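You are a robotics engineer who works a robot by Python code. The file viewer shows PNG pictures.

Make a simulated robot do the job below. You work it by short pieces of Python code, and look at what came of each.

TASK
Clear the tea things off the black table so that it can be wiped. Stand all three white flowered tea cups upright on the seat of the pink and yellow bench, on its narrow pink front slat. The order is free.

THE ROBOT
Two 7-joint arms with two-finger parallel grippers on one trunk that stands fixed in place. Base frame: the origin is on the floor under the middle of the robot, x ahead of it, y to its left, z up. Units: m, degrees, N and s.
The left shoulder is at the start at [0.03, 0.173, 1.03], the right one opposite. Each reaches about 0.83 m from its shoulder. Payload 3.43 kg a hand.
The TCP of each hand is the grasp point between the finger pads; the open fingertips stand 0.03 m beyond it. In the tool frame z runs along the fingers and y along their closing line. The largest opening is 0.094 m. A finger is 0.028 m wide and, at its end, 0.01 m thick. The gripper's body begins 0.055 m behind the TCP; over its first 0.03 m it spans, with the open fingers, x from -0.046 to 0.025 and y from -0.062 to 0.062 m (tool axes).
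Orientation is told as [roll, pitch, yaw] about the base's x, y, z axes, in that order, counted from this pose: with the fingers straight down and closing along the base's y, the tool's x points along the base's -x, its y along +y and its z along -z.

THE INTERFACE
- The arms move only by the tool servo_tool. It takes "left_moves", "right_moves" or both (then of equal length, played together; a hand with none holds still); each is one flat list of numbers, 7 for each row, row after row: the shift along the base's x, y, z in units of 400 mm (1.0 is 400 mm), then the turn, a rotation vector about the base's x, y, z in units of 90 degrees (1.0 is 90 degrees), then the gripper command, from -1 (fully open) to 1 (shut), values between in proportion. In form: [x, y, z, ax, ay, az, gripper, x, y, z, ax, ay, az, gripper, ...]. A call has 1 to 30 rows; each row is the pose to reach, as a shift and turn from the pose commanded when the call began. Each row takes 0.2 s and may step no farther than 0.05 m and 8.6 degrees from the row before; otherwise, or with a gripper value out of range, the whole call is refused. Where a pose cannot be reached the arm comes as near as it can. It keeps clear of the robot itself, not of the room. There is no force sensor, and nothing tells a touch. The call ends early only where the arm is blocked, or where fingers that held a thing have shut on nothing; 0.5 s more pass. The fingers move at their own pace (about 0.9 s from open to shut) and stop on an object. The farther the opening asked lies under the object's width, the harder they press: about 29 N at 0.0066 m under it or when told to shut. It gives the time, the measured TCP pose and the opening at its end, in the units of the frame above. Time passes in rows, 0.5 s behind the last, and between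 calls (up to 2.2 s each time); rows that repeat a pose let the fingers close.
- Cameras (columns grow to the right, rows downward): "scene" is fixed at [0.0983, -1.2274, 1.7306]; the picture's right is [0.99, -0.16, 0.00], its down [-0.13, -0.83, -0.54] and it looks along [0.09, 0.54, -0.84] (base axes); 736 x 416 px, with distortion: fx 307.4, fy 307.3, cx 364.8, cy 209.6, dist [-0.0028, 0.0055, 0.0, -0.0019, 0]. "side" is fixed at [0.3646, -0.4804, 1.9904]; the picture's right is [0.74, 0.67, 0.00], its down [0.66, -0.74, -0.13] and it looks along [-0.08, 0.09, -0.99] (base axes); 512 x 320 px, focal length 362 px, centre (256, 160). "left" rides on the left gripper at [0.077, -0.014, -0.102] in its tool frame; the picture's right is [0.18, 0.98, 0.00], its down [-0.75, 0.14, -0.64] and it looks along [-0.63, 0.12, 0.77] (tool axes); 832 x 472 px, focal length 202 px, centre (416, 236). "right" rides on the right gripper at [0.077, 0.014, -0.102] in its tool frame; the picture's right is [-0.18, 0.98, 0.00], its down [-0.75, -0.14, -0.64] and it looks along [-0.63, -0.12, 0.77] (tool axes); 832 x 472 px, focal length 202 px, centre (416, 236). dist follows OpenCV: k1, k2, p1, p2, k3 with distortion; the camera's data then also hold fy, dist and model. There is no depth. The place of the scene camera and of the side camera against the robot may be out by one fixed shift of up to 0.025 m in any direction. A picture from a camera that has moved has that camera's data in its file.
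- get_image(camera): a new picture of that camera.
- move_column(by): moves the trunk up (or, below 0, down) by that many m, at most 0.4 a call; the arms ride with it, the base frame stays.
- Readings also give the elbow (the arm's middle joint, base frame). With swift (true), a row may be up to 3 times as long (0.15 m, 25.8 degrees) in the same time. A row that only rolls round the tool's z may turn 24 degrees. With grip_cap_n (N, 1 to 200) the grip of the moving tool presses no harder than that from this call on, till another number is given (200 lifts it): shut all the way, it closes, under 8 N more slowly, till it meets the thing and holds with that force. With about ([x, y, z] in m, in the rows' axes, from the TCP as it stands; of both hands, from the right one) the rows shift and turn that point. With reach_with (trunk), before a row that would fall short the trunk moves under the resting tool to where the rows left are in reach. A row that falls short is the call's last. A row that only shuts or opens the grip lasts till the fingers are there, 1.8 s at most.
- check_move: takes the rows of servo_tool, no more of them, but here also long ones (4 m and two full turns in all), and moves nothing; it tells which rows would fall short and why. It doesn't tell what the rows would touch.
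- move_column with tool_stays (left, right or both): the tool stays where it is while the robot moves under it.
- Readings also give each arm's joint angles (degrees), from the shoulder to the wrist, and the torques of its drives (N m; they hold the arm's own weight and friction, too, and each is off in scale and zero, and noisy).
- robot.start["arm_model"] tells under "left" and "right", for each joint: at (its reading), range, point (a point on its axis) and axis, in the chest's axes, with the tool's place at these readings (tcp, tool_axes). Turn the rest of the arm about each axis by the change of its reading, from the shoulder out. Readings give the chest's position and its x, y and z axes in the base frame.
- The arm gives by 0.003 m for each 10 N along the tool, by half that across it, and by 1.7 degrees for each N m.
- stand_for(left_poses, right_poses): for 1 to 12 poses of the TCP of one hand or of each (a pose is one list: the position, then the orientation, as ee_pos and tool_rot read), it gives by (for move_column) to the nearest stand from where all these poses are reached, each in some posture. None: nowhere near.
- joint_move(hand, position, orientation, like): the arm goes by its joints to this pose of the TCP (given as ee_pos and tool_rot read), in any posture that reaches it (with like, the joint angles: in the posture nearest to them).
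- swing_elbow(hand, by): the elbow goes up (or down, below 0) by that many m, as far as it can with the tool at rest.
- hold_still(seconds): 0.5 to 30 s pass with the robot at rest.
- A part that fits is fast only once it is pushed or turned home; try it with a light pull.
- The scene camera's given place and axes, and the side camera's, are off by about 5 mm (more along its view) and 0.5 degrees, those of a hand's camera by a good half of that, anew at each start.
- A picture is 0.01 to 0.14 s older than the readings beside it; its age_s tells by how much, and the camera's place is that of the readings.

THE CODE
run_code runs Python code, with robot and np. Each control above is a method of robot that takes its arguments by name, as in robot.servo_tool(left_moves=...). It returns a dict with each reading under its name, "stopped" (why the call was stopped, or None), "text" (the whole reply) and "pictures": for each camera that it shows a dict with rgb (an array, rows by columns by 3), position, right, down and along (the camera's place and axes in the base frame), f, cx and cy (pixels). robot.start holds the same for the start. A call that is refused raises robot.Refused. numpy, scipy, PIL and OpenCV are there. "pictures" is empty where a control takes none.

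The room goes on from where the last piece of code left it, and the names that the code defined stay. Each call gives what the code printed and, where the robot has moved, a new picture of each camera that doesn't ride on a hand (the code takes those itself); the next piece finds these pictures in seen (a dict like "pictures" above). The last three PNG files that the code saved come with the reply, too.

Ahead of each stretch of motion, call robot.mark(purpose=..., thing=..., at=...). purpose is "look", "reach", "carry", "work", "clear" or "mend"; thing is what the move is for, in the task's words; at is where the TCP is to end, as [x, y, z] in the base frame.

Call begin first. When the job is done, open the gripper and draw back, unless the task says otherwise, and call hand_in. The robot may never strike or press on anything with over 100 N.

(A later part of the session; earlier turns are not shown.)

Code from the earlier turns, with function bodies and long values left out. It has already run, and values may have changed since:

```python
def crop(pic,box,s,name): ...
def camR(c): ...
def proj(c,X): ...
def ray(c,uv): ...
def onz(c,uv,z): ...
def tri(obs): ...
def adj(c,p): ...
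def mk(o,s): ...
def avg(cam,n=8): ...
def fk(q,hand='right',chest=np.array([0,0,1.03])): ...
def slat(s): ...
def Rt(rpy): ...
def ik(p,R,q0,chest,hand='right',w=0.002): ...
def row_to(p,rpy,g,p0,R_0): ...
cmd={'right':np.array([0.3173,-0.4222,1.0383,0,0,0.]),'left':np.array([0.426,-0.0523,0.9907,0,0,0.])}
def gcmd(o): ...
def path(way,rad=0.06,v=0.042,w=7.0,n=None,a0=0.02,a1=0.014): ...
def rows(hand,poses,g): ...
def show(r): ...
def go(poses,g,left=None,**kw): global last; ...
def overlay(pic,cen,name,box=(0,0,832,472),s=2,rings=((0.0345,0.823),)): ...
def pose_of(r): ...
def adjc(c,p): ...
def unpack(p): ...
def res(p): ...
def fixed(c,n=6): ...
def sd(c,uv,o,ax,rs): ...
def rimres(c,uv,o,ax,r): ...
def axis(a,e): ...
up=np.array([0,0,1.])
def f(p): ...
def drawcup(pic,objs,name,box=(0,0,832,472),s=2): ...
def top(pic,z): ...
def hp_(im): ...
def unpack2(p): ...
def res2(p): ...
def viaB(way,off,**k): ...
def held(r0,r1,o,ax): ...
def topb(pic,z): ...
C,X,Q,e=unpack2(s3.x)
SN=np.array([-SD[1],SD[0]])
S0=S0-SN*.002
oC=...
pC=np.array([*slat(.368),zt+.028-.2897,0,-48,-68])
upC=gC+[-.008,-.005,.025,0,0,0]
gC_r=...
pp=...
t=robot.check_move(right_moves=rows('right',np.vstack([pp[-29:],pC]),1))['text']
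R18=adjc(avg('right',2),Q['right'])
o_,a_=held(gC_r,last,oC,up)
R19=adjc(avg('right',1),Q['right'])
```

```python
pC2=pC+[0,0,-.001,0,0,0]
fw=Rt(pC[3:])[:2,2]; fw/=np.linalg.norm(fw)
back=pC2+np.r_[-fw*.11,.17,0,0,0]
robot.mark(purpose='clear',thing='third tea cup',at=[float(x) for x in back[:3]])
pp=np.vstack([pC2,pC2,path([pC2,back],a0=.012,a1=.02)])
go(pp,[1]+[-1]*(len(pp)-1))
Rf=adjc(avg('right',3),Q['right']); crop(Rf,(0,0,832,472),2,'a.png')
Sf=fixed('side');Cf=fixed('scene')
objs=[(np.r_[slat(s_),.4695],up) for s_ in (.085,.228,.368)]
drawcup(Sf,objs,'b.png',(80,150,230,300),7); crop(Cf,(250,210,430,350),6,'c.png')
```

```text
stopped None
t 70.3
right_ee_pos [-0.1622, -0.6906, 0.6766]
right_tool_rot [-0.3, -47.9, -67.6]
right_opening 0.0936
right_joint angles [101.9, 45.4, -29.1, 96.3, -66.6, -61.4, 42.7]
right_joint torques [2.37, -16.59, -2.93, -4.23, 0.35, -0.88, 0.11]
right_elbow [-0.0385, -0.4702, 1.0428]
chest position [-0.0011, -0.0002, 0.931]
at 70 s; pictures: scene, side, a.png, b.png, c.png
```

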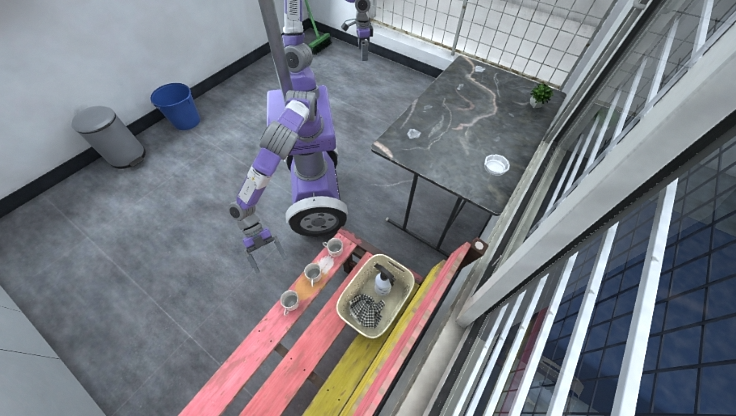

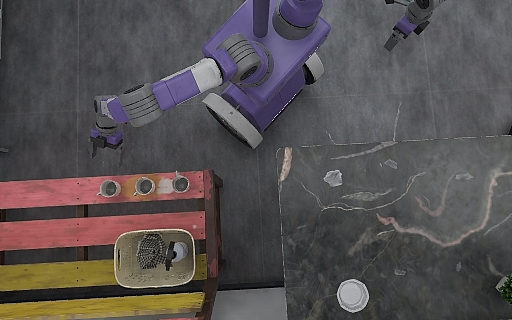

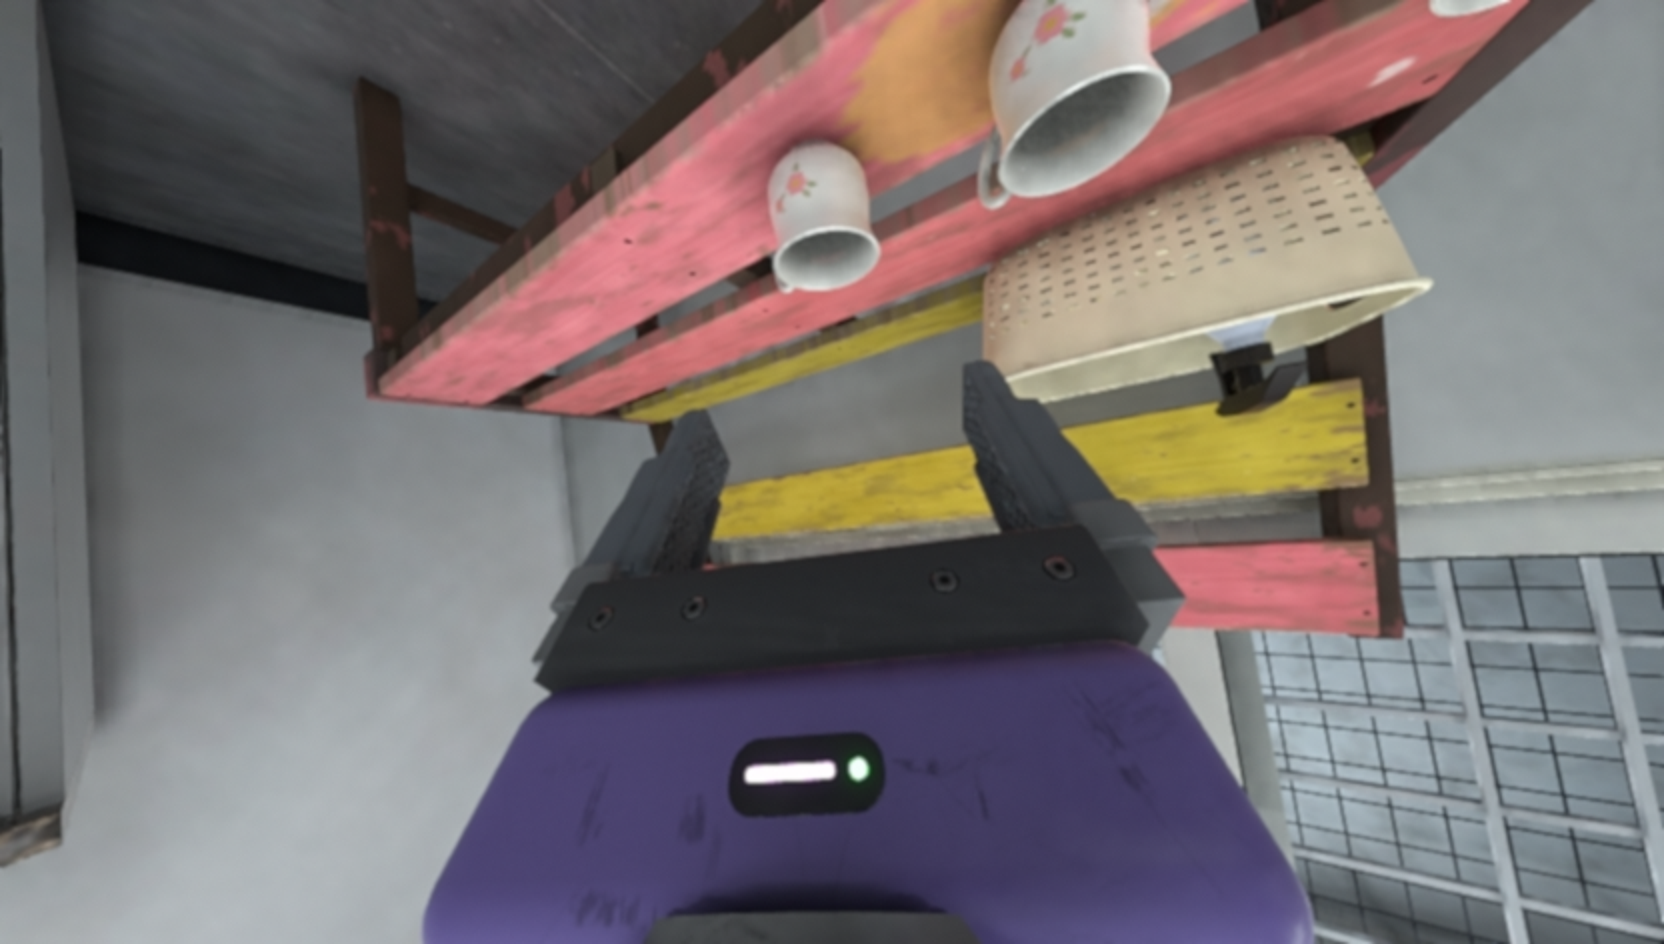

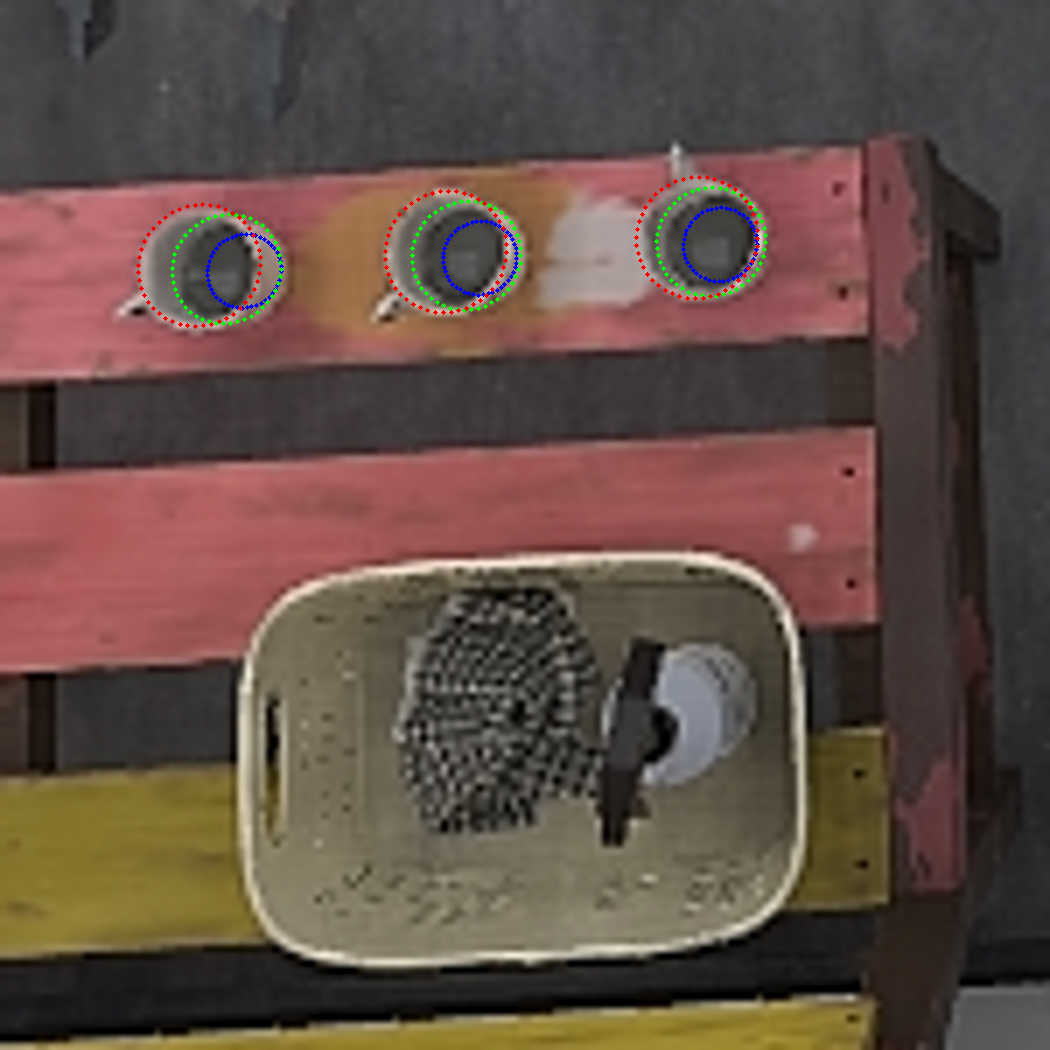

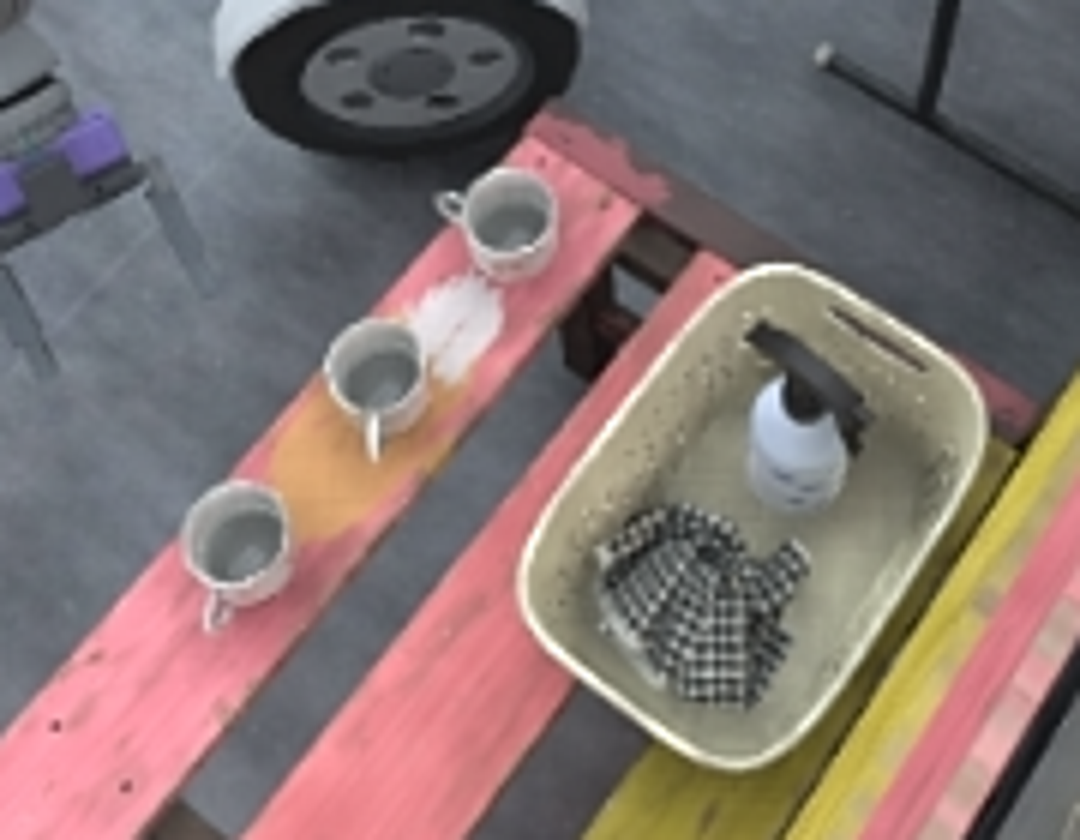

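Request:
hand_in()

```text
Handed in.
```

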